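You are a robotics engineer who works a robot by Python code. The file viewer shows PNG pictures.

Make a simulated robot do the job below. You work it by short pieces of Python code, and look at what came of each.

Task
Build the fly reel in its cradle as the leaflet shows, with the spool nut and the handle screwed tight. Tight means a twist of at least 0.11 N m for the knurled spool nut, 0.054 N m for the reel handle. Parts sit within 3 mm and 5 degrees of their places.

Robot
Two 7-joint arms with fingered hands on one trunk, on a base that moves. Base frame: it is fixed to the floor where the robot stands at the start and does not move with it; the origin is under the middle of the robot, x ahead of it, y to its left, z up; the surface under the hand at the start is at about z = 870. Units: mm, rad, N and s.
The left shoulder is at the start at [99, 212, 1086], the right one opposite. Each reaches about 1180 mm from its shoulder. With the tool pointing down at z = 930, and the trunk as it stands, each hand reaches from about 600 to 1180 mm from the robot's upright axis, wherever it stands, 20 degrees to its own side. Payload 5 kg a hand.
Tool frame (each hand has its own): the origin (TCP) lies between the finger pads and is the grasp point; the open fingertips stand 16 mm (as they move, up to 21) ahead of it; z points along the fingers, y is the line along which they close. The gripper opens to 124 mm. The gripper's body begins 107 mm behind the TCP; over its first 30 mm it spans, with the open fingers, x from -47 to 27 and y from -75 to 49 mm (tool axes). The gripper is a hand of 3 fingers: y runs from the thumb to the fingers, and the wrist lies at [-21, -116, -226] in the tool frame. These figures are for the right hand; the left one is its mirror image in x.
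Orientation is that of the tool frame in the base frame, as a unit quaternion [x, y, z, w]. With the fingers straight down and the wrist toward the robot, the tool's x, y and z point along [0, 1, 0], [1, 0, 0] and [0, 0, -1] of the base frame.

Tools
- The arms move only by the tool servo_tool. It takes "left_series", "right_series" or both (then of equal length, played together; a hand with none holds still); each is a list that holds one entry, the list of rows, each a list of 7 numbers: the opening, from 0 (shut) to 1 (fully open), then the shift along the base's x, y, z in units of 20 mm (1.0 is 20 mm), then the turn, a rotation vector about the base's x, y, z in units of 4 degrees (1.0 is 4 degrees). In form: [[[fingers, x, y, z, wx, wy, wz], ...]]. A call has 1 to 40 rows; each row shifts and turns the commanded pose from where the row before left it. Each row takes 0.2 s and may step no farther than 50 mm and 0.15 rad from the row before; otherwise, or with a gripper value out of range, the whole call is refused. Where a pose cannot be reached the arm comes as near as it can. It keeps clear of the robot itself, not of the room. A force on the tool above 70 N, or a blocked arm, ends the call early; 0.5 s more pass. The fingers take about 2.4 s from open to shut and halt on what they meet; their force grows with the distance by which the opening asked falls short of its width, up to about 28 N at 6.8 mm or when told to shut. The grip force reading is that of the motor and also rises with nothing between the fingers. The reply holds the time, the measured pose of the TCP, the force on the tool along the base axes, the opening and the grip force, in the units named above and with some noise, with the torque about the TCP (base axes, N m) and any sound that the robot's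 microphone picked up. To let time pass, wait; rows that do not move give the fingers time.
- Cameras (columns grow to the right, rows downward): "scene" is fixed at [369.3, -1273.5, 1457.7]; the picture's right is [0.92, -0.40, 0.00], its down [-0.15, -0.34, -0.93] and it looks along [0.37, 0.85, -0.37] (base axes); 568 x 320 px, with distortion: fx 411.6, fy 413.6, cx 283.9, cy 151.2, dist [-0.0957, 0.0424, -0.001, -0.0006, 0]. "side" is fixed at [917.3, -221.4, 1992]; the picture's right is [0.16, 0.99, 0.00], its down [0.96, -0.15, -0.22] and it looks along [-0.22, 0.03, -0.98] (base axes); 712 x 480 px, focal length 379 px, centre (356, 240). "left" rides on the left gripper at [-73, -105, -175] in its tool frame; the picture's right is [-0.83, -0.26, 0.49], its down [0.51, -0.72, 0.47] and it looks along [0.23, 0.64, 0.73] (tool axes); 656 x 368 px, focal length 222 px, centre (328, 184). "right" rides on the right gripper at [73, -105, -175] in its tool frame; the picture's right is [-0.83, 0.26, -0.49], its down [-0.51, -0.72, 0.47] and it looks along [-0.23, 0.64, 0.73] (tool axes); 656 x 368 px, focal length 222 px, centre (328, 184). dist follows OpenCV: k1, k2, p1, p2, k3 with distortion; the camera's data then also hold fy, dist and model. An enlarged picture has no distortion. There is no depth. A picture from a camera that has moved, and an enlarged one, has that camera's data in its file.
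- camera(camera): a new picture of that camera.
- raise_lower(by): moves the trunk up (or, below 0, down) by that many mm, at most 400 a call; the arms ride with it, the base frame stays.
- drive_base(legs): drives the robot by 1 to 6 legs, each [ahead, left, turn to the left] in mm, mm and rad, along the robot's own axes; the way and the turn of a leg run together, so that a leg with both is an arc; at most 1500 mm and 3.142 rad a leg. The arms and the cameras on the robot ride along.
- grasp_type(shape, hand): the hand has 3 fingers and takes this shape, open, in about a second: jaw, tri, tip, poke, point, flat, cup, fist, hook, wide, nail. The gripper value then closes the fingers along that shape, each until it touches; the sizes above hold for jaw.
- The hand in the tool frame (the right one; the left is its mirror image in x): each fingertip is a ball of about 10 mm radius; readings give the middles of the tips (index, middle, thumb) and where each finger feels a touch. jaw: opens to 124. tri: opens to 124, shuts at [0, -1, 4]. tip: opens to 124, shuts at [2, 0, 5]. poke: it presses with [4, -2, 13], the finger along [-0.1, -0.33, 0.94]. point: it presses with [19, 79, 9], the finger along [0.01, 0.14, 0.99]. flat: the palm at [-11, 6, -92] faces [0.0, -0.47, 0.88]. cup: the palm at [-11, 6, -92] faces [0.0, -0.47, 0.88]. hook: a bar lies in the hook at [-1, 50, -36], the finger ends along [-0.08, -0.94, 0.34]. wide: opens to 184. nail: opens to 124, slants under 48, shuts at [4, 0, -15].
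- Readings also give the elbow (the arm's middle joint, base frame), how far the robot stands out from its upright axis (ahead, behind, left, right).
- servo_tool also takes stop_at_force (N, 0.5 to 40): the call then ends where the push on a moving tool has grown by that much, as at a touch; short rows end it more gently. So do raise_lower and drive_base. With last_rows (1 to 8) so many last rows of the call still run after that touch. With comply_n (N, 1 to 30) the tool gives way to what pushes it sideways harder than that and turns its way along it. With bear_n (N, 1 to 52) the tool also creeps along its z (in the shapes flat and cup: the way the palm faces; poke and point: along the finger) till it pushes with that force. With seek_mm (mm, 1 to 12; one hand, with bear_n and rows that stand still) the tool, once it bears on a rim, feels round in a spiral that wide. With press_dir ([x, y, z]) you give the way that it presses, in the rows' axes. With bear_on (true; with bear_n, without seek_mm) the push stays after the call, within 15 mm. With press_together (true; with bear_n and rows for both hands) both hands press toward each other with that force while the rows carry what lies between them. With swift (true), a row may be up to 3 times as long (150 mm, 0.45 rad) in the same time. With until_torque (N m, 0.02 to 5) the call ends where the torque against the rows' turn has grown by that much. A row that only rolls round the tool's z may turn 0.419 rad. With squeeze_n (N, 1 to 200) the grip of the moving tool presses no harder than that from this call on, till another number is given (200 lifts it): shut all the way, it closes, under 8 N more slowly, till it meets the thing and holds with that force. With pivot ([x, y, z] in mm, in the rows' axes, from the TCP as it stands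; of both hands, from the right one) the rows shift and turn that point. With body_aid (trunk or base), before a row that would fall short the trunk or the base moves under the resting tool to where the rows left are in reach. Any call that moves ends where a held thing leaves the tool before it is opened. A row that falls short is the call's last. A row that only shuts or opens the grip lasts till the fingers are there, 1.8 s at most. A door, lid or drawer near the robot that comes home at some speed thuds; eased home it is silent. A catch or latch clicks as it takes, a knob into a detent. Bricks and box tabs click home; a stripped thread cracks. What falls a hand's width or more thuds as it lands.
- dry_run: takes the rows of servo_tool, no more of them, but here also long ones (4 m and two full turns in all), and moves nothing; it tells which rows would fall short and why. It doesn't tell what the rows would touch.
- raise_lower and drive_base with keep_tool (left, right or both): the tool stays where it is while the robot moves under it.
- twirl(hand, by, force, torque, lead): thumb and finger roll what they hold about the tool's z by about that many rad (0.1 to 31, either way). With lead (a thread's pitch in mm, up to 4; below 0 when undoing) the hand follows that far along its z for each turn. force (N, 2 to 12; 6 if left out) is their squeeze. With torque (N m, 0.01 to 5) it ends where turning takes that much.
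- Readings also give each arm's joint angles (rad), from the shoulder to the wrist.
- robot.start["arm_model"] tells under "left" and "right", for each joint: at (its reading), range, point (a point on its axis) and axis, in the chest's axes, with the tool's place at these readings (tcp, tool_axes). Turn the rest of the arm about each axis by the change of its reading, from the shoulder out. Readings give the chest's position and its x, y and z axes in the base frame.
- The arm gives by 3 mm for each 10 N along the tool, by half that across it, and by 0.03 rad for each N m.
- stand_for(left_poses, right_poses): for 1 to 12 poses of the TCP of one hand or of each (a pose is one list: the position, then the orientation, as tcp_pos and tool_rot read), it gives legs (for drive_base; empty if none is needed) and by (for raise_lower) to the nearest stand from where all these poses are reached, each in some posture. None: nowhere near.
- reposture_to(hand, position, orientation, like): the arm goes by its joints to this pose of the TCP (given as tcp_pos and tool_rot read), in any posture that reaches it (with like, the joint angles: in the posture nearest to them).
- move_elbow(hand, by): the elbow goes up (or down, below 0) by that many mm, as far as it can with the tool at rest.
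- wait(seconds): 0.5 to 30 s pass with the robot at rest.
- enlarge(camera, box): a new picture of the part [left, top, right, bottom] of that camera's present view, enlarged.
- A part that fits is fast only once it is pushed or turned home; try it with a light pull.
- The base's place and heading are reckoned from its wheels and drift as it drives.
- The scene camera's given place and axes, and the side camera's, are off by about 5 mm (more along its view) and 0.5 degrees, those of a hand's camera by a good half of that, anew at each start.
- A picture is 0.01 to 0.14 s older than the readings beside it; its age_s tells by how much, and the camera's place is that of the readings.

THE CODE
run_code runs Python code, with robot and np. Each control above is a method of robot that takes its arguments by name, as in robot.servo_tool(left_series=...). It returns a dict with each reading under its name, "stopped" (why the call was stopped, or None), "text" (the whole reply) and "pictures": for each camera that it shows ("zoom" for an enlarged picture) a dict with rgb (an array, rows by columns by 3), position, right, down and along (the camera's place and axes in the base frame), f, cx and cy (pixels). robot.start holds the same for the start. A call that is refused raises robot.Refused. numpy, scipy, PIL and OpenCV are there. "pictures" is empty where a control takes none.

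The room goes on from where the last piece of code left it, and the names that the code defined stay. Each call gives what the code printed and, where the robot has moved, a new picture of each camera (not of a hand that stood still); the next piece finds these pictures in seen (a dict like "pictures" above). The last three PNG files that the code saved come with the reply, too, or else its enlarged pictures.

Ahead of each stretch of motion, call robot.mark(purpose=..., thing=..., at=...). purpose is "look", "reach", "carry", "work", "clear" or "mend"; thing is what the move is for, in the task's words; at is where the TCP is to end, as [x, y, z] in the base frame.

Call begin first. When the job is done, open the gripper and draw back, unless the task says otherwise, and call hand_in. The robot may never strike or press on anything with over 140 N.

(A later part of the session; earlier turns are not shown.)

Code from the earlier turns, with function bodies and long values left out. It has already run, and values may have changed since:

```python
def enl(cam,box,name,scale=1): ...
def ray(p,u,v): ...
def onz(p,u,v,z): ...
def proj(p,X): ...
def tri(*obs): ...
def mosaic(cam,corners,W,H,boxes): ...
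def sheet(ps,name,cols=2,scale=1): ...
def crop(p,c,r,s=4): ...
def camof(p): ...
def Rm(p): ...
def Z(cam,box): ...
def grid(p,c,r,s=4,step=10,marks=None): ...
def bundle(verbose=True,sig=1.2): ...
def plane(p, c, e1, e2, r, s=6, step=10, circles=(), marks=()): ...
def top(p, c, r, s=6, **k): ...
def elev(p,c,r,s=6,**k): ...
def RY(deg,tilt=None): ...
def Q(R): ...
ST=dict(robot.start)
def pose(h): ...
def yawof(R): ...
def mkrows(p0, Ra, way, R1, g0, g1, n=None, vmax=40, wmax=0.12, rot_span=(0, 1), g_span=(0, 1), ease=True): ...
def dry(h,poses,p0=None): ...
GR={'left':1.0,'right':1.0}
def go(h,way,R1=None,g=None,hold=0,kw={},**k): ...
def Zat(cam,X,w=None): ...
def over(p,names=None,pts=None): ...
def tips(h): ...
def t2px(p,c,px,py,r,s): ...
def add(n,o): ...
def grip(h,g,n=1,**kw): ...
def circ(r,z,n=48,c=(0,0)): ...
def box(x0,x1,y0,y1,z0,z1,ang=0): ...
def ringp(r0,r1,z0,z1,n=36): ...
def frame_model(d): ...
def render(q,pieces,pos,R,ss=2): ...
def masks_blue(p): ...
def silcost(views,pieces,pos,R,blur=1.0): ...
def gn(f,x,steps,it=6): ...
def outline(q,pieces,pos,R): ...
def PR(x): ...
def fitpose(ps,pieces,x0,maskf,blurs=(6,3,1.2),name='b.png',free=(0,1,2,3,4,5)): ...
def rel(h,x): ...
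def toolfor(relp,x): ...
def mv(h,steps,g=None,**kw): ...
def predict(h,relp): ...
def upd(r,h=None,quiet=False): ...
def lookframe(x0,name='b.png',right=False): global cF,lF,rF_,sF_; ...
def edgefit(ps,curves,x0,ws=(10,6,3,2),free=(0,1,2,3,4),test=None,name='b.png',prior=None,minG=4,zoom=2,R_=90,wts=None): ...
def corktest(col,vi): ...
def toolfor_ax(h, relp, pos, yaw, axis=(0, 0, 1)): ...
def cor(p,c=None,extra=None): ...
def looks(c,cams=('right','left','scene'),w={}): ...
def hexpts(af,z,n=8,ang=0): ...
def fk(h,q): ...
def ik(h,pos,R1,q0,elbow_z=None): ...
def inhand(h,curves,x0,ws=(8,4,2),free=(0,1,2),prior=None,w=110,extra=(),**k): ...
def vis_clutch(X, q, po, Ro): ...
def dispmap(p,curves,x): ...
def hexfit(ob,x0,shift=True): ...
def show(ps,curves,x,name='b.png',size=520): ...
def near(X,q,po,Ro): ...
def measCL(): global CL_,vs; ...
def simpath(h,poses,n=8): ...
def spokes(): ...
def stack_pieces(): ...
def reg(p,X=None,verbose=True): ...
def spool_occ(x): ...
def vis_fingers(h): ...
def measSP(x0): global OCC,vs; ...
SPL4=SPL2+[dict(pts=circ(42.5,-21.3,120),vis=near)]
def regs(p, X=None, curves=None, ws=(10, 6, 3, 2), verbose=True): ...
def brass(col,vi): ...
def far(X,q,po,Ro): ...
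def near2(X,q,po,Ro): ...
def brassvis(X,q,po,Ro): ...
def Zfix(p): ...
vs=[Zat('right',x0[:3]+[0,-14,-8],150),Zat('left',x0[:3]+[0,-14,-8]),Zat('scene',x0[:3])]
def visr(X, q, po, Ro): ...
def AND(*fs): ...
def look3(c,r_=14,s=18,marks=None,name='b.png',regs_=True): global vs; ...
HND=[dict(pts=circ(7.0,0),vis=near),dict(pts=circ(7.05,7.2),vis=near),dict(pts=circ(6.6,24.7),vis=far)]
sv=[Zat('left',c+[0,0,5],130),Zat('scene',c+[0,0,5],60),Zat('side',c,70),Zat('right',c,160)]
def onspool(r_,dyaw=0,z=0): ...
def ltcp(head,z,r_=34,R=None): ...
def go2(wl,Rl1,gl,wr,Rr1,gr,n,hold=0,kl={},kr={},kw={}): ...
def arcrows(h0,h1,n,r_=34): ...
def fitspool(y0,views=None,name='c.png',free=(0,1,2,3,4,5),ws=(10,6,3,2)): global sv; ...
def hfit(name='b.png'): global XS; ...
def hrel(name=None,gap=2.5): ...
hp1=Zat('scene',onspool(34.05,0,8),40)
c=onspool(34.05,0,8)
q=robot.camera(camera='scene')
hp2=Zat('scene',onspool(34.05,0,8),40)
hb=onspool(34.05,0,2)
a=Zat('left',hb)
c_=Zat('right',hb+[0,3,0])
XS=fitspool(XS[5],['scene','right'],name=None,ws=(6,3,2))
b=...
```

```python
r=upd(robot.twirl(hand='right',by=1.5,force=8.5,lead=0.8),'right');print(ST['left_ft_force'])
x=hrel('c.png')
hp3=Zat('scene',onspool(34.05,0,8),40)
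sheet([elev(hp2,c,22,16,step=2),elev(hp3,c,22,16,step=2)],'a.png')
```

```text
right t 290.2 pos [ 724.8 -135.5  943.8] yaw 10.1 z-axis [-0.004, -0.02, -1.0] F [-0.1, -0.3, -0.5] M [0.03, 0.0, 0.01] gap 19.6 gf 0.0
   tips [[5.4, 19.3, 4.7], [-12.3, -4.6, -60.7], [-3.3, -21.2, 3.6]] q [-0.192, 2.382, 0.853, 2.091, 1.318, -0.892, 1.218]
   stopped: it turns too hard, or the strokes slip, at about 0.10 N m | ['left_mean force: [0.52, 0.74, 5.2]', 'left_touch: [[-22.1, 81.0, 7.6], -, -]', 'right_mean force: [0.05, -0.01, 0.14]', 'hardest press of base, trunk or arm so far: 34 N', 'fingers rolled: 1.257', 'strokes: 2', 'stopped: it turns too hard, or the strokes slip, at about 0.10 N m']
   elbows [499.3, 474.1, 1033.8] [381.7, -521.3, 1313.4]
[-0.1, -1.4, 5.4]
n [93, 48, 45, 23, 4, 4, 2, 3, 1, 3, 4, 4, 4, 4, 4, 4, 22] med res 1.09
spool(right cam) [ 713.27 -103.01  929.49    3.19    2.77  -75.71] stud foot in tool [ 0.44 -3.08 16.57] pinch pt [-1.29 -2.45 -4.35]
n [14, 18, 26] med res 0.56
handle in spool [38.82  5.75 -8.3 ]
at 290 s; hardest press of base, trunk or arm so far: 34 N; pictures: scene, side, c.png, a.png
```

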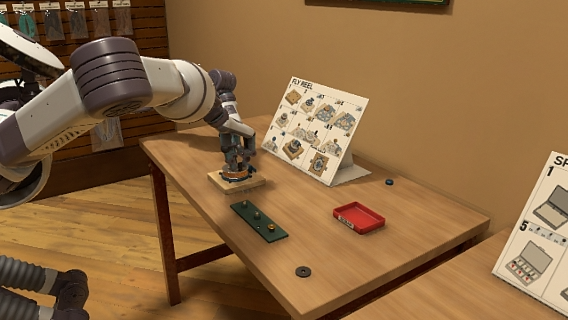

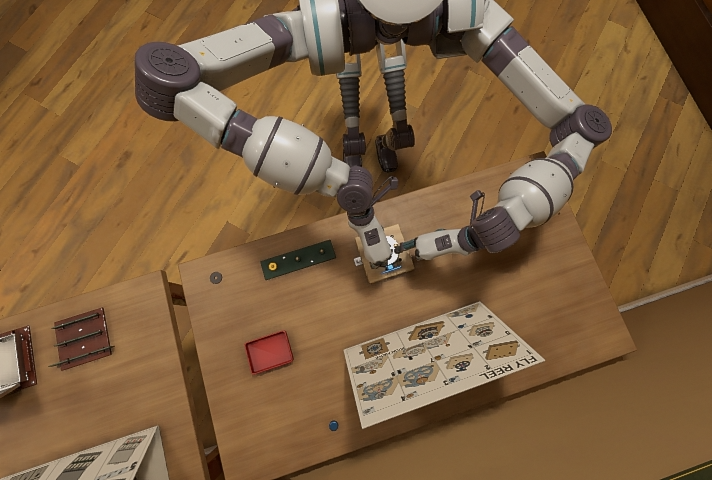

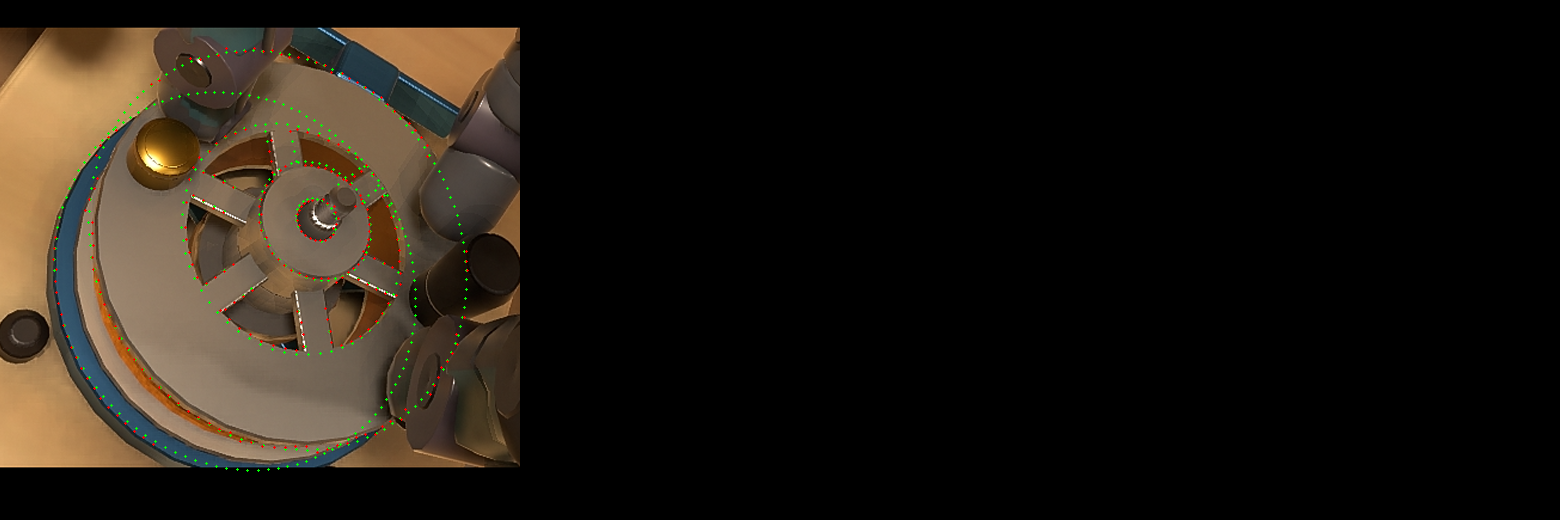

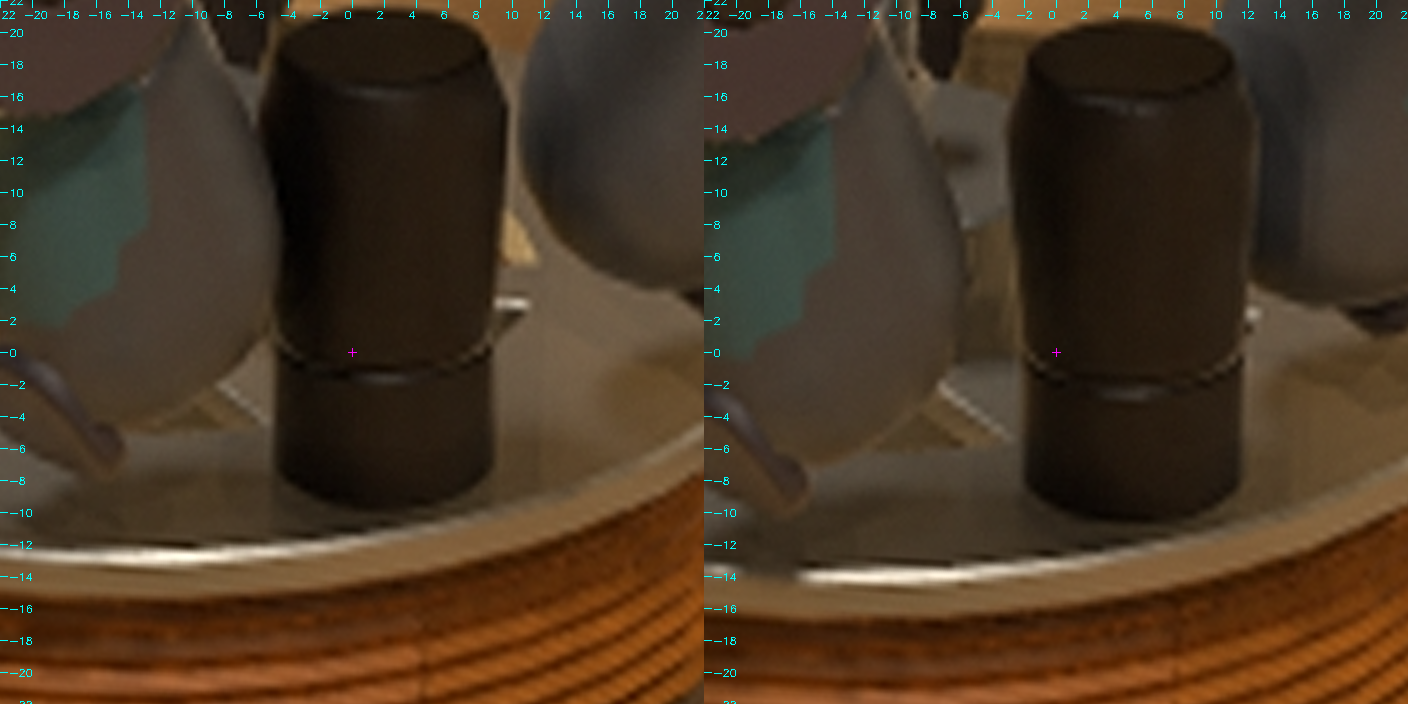

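```python
WS=np.array([709.8,-434.5,892.5])
pl,_=pose('left');pr,_=pose('right');GR['right']=0.17
R=RY(15);tp=WS-R@np.array([3.7,-1,0]);tp[2]=932
robot.mark(purpose='reach',thing='brass washer',at=tp.tolist())
r=go2([pl+[1.5,0,45],pl+[5,25,65],[762,85,992]],None,1.0,[pr+[0,-6,40],pr+[0,-60,60],tp+[0,40,50],tp],R,0.4,n=13,hold=1,kr=dict(g_span=(0.0,0.8)))
r=upd(robot.grasp_type(shape='nail',hand='right'),'right');GR['right']=1.0
```

```text
left t 293.2 pos [762.   86.7 990. ] yaw -85.3 z-axis [0.0, -0.004, -1.0] F [0.2, 0.3, -0.2] M [-0.01, -0.03, 0.0] gap 119.1 gf 0.1
   tips [[-19.5, 76.5, 0.4], [14.6, -8.6, -69.0], [-23.0, 36.8, -33.3]] q [2.11, 0.717, -1.162, 1.618, 1.88, -1.379, -0.583]
right t 293.2 pos [ 711.1 -439.   931.6] yaw 15.1 z-axis [-0.001, 0.006, -1.0] F [1.3, 0.2, 0.1] M [0.01, -0.01, 0.02] gap 47.0 gf 0.0
   tips [[0.7, 34.0, 5.2], [-12.9, -4.2, -56.5], [-0.2, -34.9, 3.2]] q [-0.044, 1.799, 0.703, 1.934, 1.562, -0.895, 0.311]
   stopped: None | ["left joints allow a turn about the tool's z of: [2.269, -3.84]", "right joints allow a turn about the tool's z of: [2.967, -3.142]", 'hardest press of base, trunk or arm so far: 34 N']
   elbows [482.6, 502.6, 1060.7] [200.8, -671.8, 1172.7]
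right t 294.1 pos [ 711.9 -438.   932. ] yaw 15.0 z-axis [-0.0, 0.003, -1.0] F [-0.5, -0.4, 0.3] M [-0.02, 0.02, 0.01] gap 114.8 gf 0.0
   tips [[0.5, 67.7, 3.8], [-12.9, -4.2, -56.5], [0.9, -71.0, 1.5]] q [-0.044, 1.801, 0.703, 1.934, 1.56, -0.897, 0.312]
   stopped: None | ['hardest press of base, trunk or arm so far: 34 N']
   elbows [480.1, 501.2, 1064.5] [201.2, -672.8, 1173.8]
at 294 s; hardest press of base, trunk or arm so far: 34 N; pictures: scene, right, left, side
```

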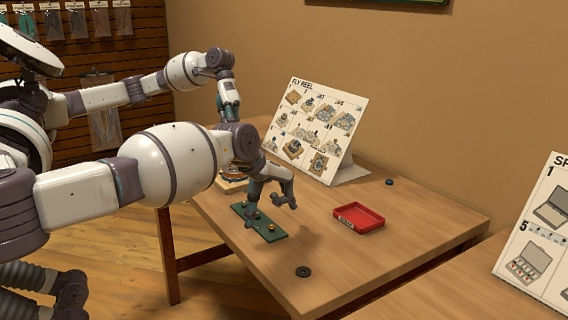

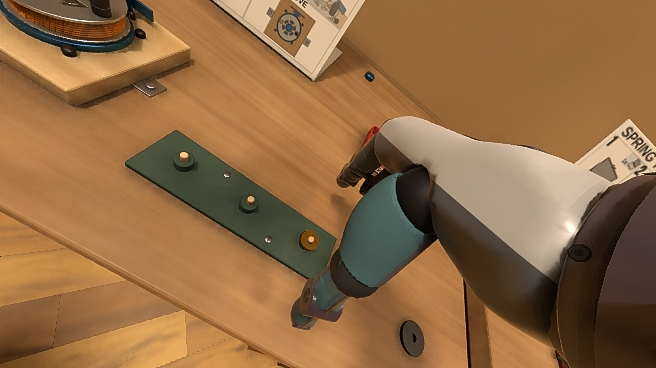

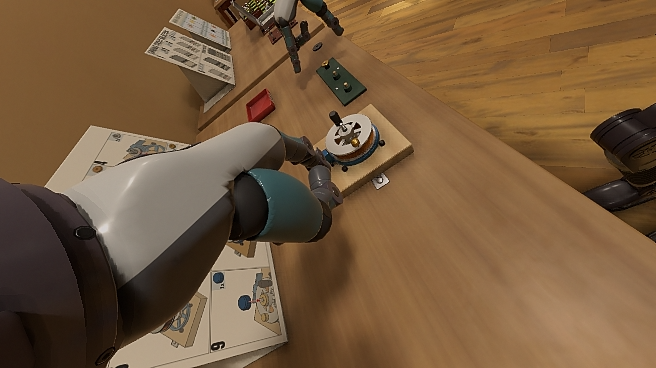

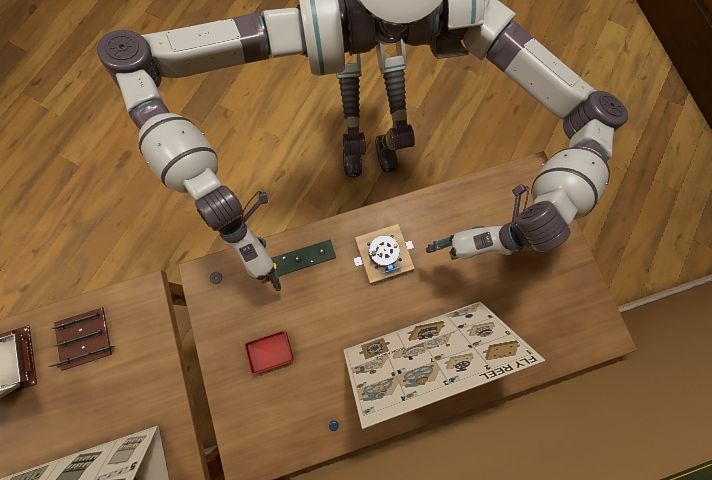

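```python
wv=[Zat('right',WS),Zat('scene',WS,24),Zat('left',WS)]
sheet([top(wv[0],WS,16,16,step=2,circles=[11]),elev(wv[1],WS,16,16,step=2),elev(wv[0],WS,16,16,step=2)],'a.png',cols=3)
XS=np.array([718.5,-104.5,922.2,0,0,-80]);x=fitspool(-79,['left','side'],name='c.png',ws=(10,6,3,2),free=(0,1,5));print(x)
sheet(sv+[Zat('right',XS[:3],220),Zat('right',[1168.4,-320.8,876],60)],'b.png')
```

```text
n [120, 55, 47, 23, 4, 4, 4, 4, 4, 4, 4, 4, 4, 4, 4, 4, 44, 120, 55, 48, 24, 4, 4, 4, 4, 4, 4, 4, 4, 4, 4, 4, 4, 0] med res 0.77
[ 718.98 -106.02  922.2     0.      0.    -78.21]
at 299 s; hardest press of base, trunk or arm so far: 34 N; pictures: a.png, c.png, b.png
```

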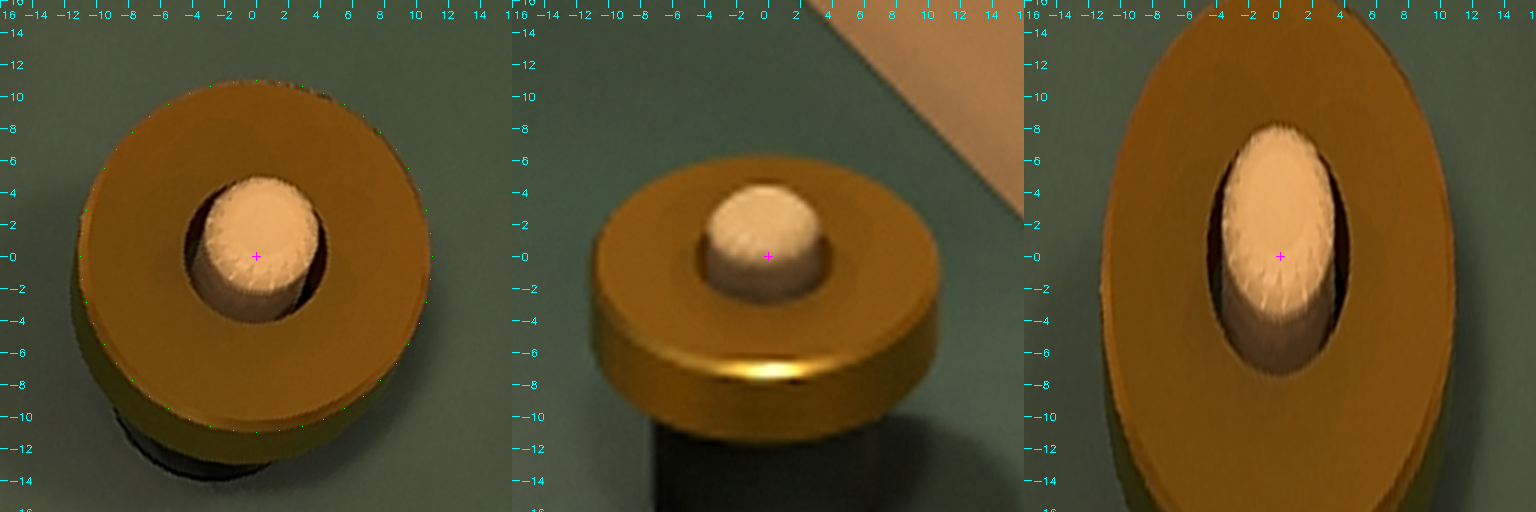

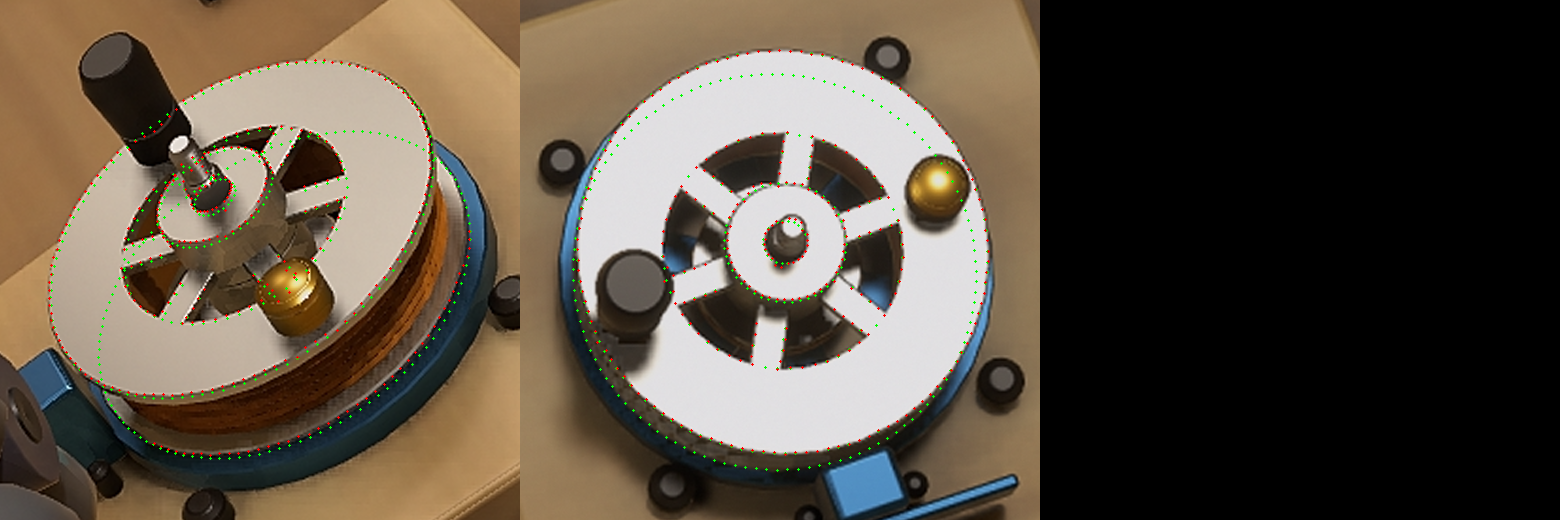

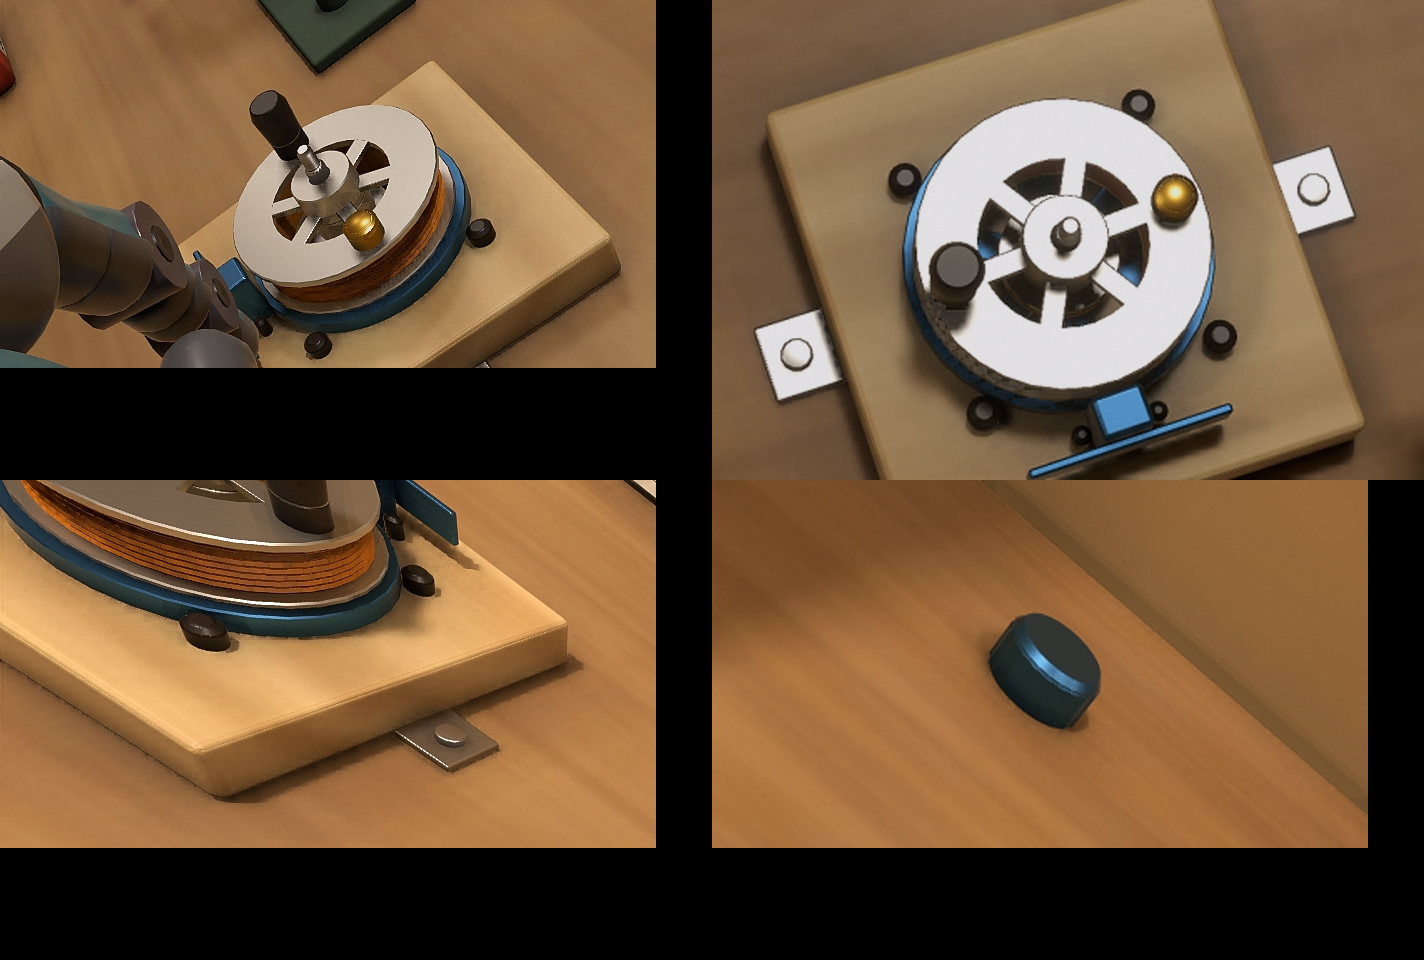

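```python
XS=np.array([718.9,-105.8,922.2,0,0,-78.2])
R=RY(15);tp=WS-R@np.array([3.6,-0.8,0]);tp[2]=884.8;print(tp)
robot.mark(purpose='reach',thing='brass washer',at=tp.tolist())
r=go('right',[tp+[0,0,25],tp],R,g=0.27,n=12,hold=1,g_span=(0,0.7))
WSH=[dict(pts=circ(11.0,-0.4),vis=far),dict(pts=circ(4.4,0),side=-1),dict(pts=circ(11.0,-4.8),vis=near)]
z,x=inhand('right',WSH,np.r_[WS,0,0,0],ws=(10,6,3,2),free=(0,1),name='b.png');print(x,rel('right',x)[0])
wv=[z,Zat('scene',WS,30),Zat('left',WS)]
sheet([elev(v,WS,30,9,step=4,marks=[tips('right')[0],tips('right')[2]]) for v in wv],'a.png',cols=3)
```

```text
[ 711.5  -437.77  884.8 ]
right t 302.2 pos [ 710.3 -438.3  884.5] yaw 15.0 z-axis [-0.0, 0.003, -1.0] F [-0.2, 0.2, 0.5] M [0.02, -0.03, 0.01] gap 33.4 gf 0.1
   tips [[4.1, 25.6, -14.4], [-12.9, -4.2, -56.5], [3.6, -28.5, -15.9]] q [-0.113, 1.789, 0.686, 1.948, 1.494, -0.826, 0.342]
   stopped: None | ["right joints allow a turn about the tool's z of: [2.793, -3.142]", 'hardest press of base, trunk or arm so far: 34 N']
   elbows [481.9, 503.5, 1064.6] [204.0, -673.9, 1158.7]
n [26, 48, 18] med res 0.51
[ 708.78 -434.73  892.5     0.      0.      0.  ] [ 3.87 -0.55 -7.99]
at 302 s; hardest press of base, trunk or arm so far: 34 N; pictures: scene, right, side, b.png, a.png
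```

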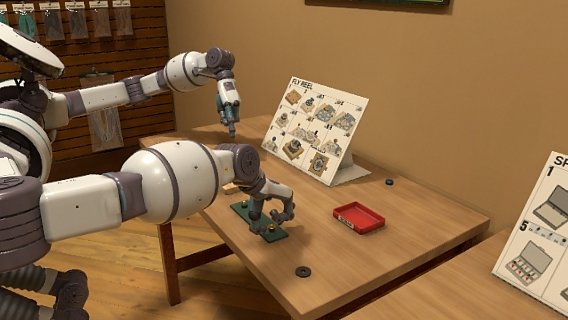

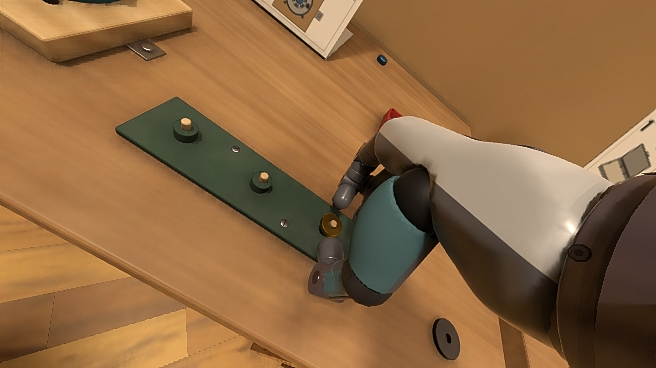

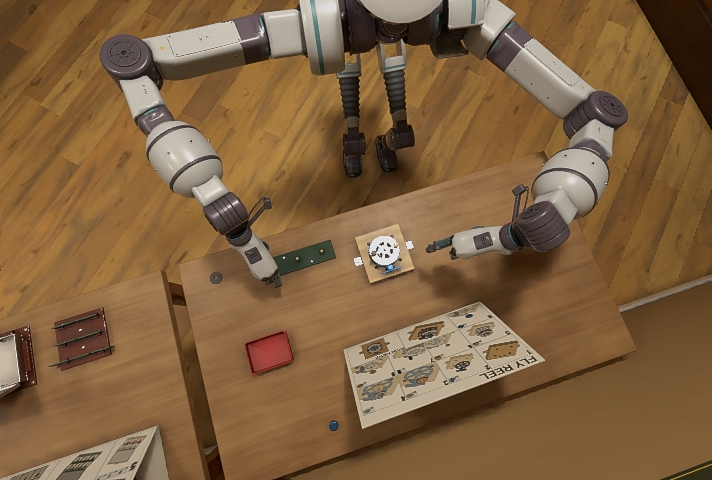

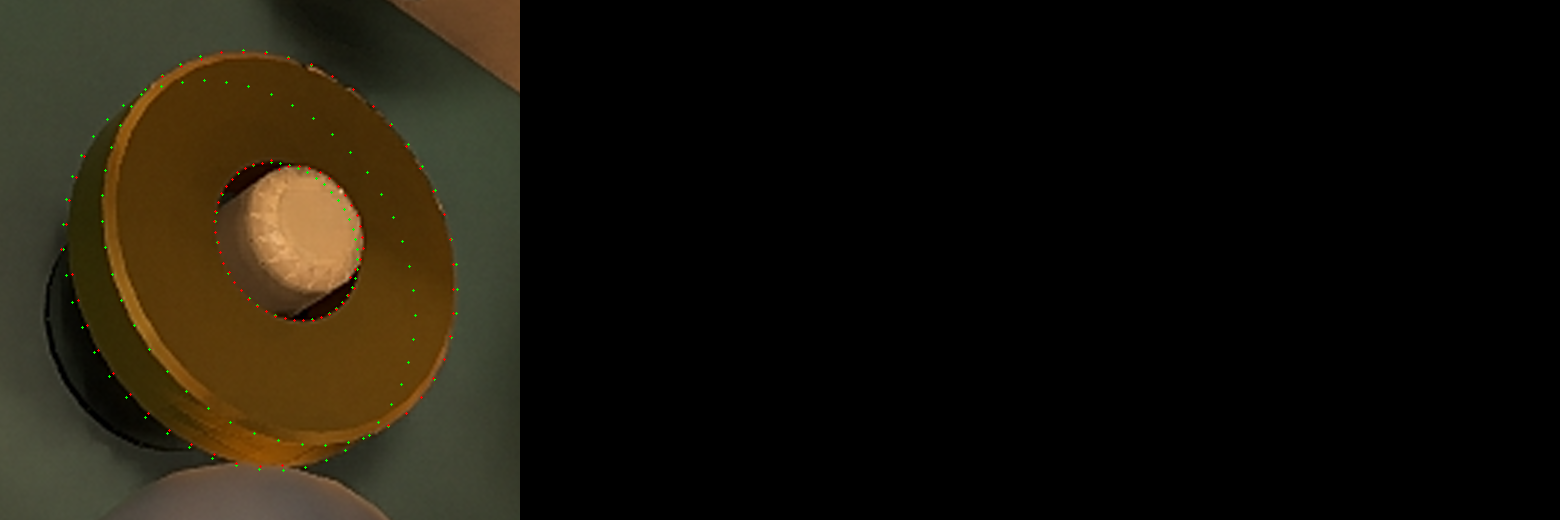

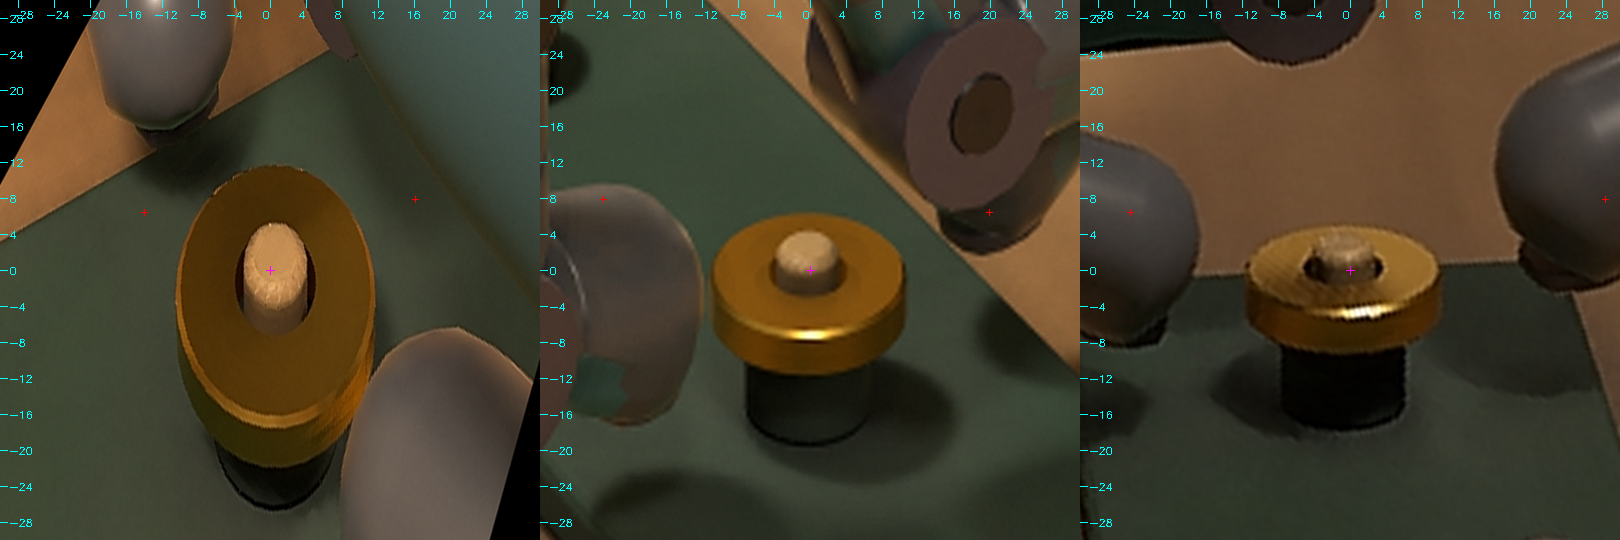

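```python
r=grip('right',0.0,2,squeeze_n=5)
z,x=inhand('right',WSH[:2],np.r_[x[:3],0,0,0],ws=(10,6,3,2),free=(0,1),name='b.png');print(x,rel('right',x)[0])
wv=[z,Zat('scene',WS,30),Zat('left',WS)]
sheet([elev(v,WS,30,9,step=4,marks=[tips('right')[0],tips('right')[2]]) for v in wv],'a.png',cols=3)
```

```text
right t 304.3 pos [ 712.2 -436.7  884.9] yaw 15.0 z-axis [-0.0, 0.003, -1.0] F [3.1, 0.7, 1.2] M [0.01, 0.03, -0.01] gap 13.1 gf 5.4
   tips [[5.1, 16.3, -14.5], [-12.9, -4.5, -65.8], [3.0, -18.6, -17.0]] q [-0.113, 1.791, 0.686, 1.946, 1.496, -0.824, 0.34]
   stopped: None | ['left_mean force: [0.15, 0.12, 0.1]', 'right_mean force: [1.16, -0.02, 0.32]', 'right_touch: [[3.3, 9.6, -6.1], -, [6.7, -12.2, -6.9]]', "right joints allow a turn about the tool's z of: [2.793, -3.142]", 'hardest press of base, trunk or arm so far: 34 N']
   elbows [481.9, 503.5, 1064.6] [205.3, -675.3, 1160.7]
n [21, 29] med res 0.43
[ 707.45 -434.34  892.5     0.      0.      0.  ] [ 3.53 -3.98 -7.59]
at 304 s; hardest press of base, trunk or arm so far: 34 N; pictures: scene, right, side, b.png, a.png
```

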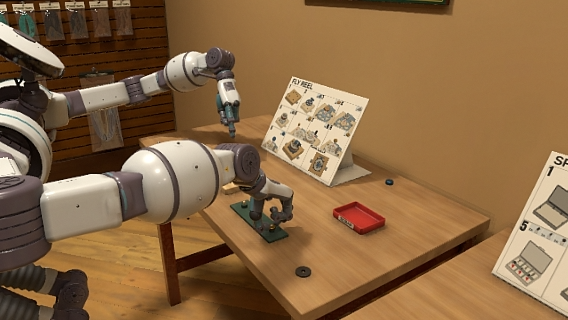

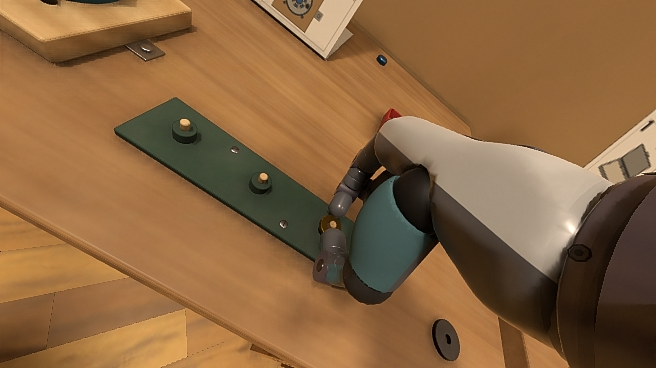

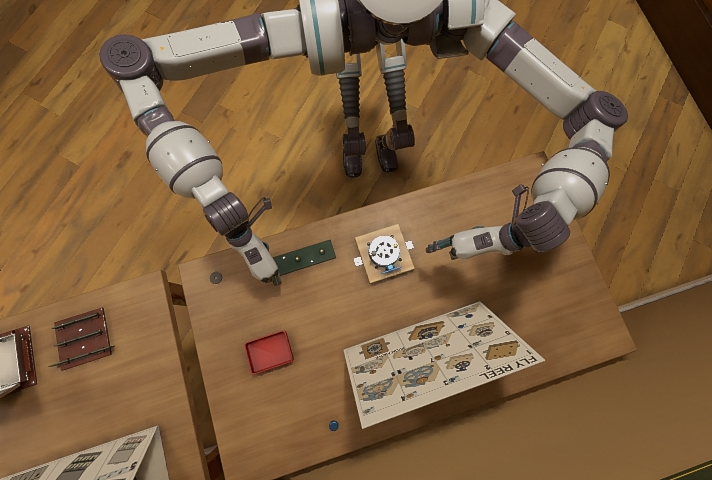

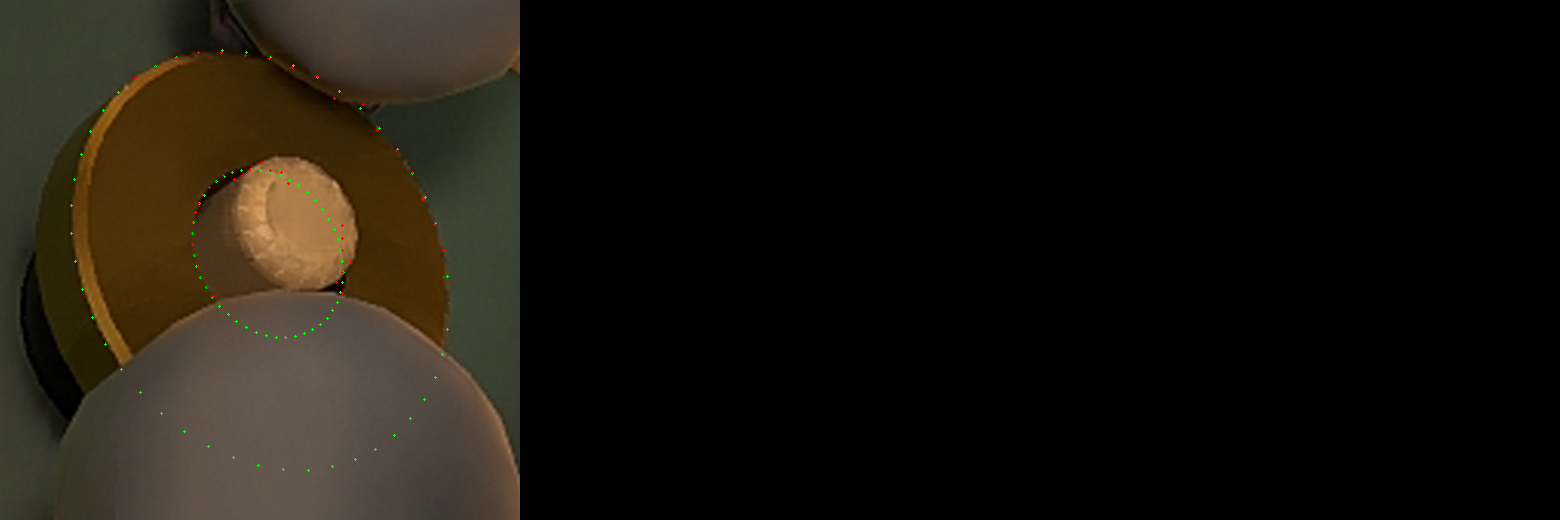

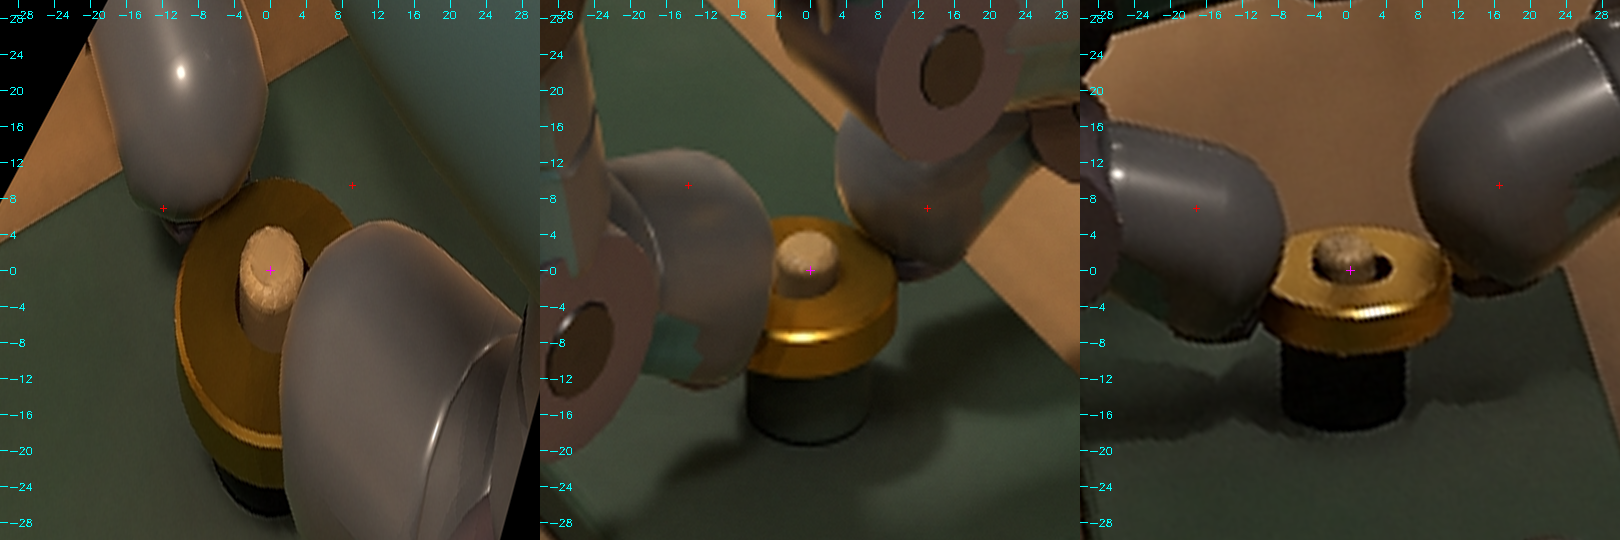

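```python
x=edgefit([z],WSH,x,ws=(6,3,2),free=(0,1,2),name=None);print(x,rel('right',x)[0]);RW=rel('right',x)
robot.mark(purpose='carry',thing='brass washer',at=[720,-109,927.5])
r=mv('right',[[0.8,0.2,1.5],[0.3,0.1,3.5],[0,0,5],[0,0,6],[0,0,0]])
x0=predict('right',RW)
z,x=inhand('right',WSH,x0,ws=(16,10,6,3,2),free=(0,1,2),name='b.png');print(x,rel('right',x)[0])
wv=[z,Zat('scene',x0[:3],30),Zat('left',x0[:3])]
sheet([elev(v,x0[:3],30,9,step=4,marks=[tips('right')[0],tips('right')[2]]) for v in wv],'a.png',cols=3)
```

```text
n [21, 30, 10] med res 0.32
[ 709.66 -434.95  889.57    0.      0.      0.  ] [ 2.36 -2.   -4.66]
right t 305.5 pos [ 711.7 -436.3  899.4] yaw 15.0 z-axis [-0.0, 0.003, -1.0] F [-0.1, -0.7, 0.4] M [0.01, -0.01, 0.02] gap 12.5 gf 4.4
   tips [[5.6, 14.6, -14.4], [-11.4, -3.7, -68.9], [2.7, -19.6, -15.5]] q [-0.093, 1.794, 0.695, 1.943, 1.517, -0.848, 0.332]
   stopped: None | ['right_touch: [[2.6, 9.1, -6.2], -, [5.8, -13.2, -5.9]]', "right joints allow a turn about the tool's z of: [2.793, -3.142]", 'hardest press of base, trunk or arm so far: 34 N']
   elbows [481.9, 503.5, 1064.6] [204.0, -670.6, 1164.2]
n [21, 34, 10] med res 0.48
[ 708.97 -433.67  907.5     0.      0.      0.  ] [ 3.27 -1.95 -8.1 ]
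at 306 s; hardest press of base, trunk or arm so far: 34 N; pictures: scene, right, side, b.png, a.png
```

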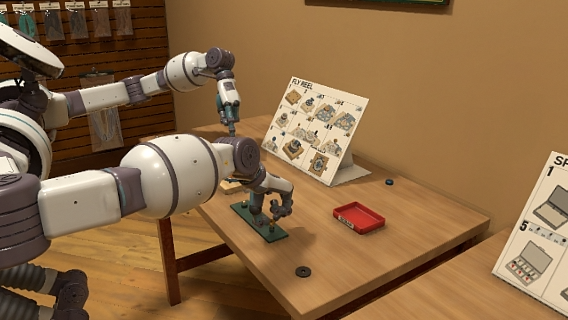

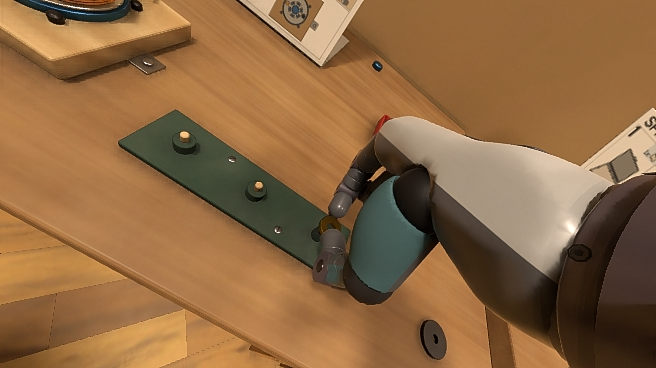

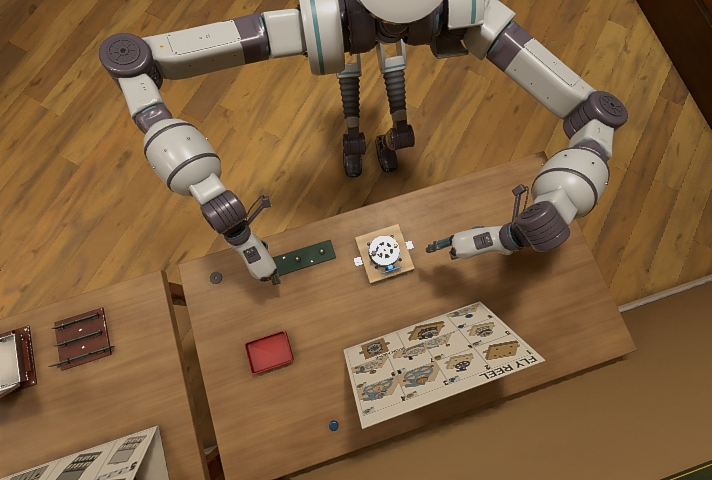

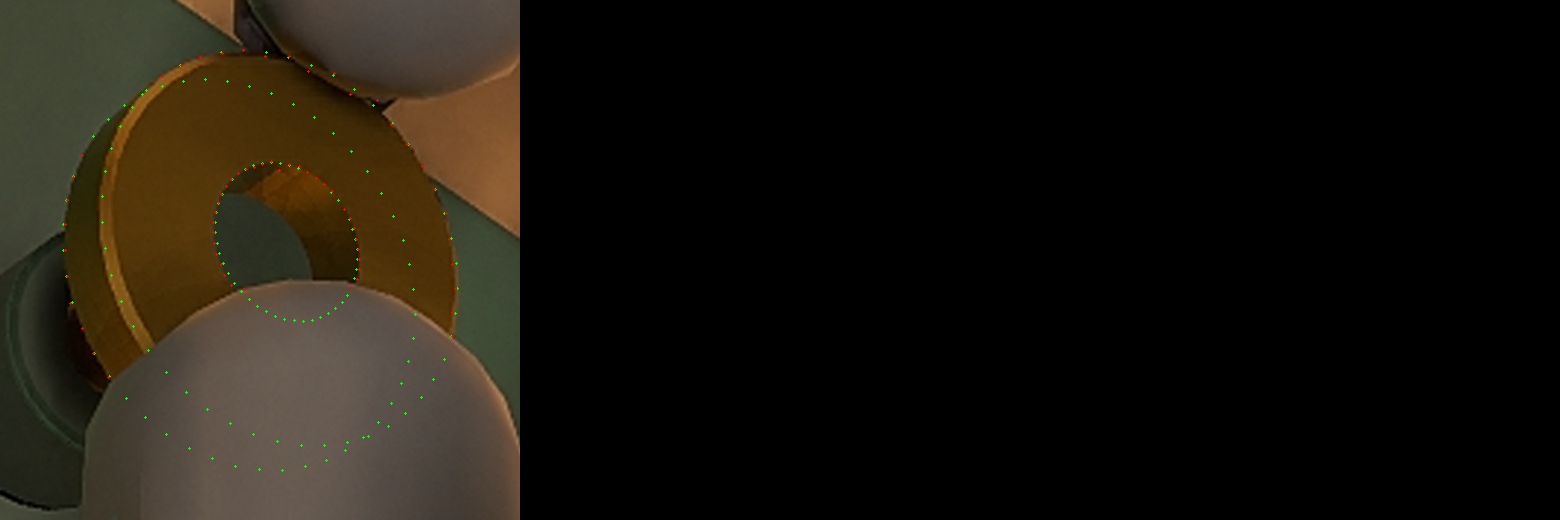

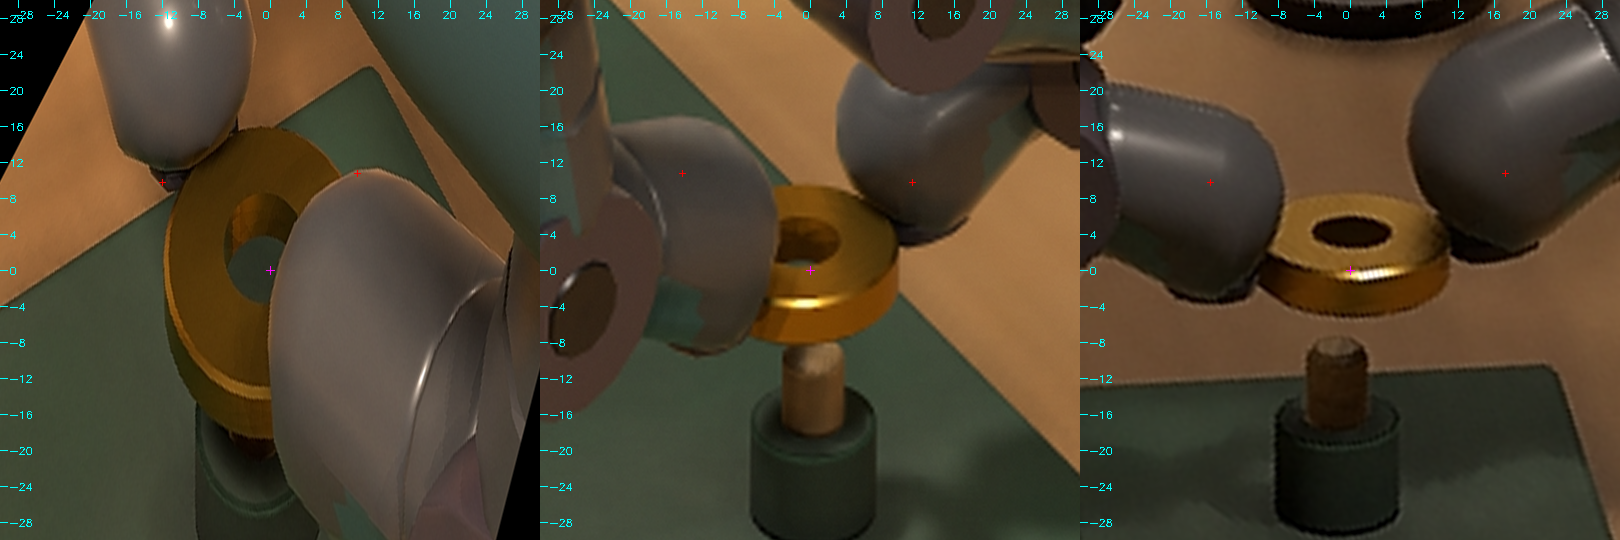

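```python
RW=rel('right',x)
SP=np.array([718.9,-105.8,945.2])
tp,R=toolfor_ax('right',RW,SP+[0,0,10.5],14);print(tp)
p,_=pose('right')
r=go('right',[p+[0,10,80],p+[5,150,110],tp+[0,-40,50],tp+[0,0,30],tp],R,vmax=34,hold=1)
look3(SP+[0,0,4],22,12,name='a.png',marks=[SP])
x=edgefit([vs[0]],WSH,predict('right',RW),ws=(10,6,3,2),free=(0,1),name='b.png');print(x)
```

```text
[ 721.58 -108.48  947.6 ]
right t 309.1 pos [ 722.4 -109.7  948.6] yaw 13.8 z-axis [-0.003, -0.0, -1.0] F [-0.5, 0.5, -0.6] M [0.0, -0.03, 0.0] gap 12.5 gf 5.1
   tips [[5.6, 14.6, -14.4], [-11.4, -3.7, -68.9], [3.0, -20.2, -16.8]] q [-0.204, 2.409, 0.871, 2.084, 1.339, -0.848, 1.185]
   stopped: None | ['right_touch: [[2.5, 9.0, -6.1], -, [7.1, -12.8, -6.2]]', "right joints allow a turn about the tool's z of: [1.222, -2.443]", 'hardest press of base, trunk or arm so far: 34 N']
   elbows [481.1, 499.5, 1068.6] [394.0, -512.5, 1319.0]
n [58, 31, 25, 21, 0, 0, 0, 1, 4, 4, 4, 4, 4, 4, 4, 0, 20] med res 0.51
n [82, 55, 48, 23, 1, 3, 4, 4, 4, 4, 4, 3, 4, 4, 4, 3, 14] med res 0.67
n [120, 51, 41, 24, 4, 3, 0, 0, 0, 4, 2, 4, 4, 4, 4, 3, 50] med res 0.52
right right dir [-0.34 -0.94] elev 54.5
left right dir [-0.99 -0.13] elev 36.8
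scene right dir [ 0.96 -0.29] elev 22.6
n [21, 34, 10] med res 0.49
[ 719.4  -107.    956.7    -0.18    0.14   -1.15]
at 309 s; hardest press of base, trunk or arm so far: 34 N; pictures: scene, right, side, a.png, b.png
```

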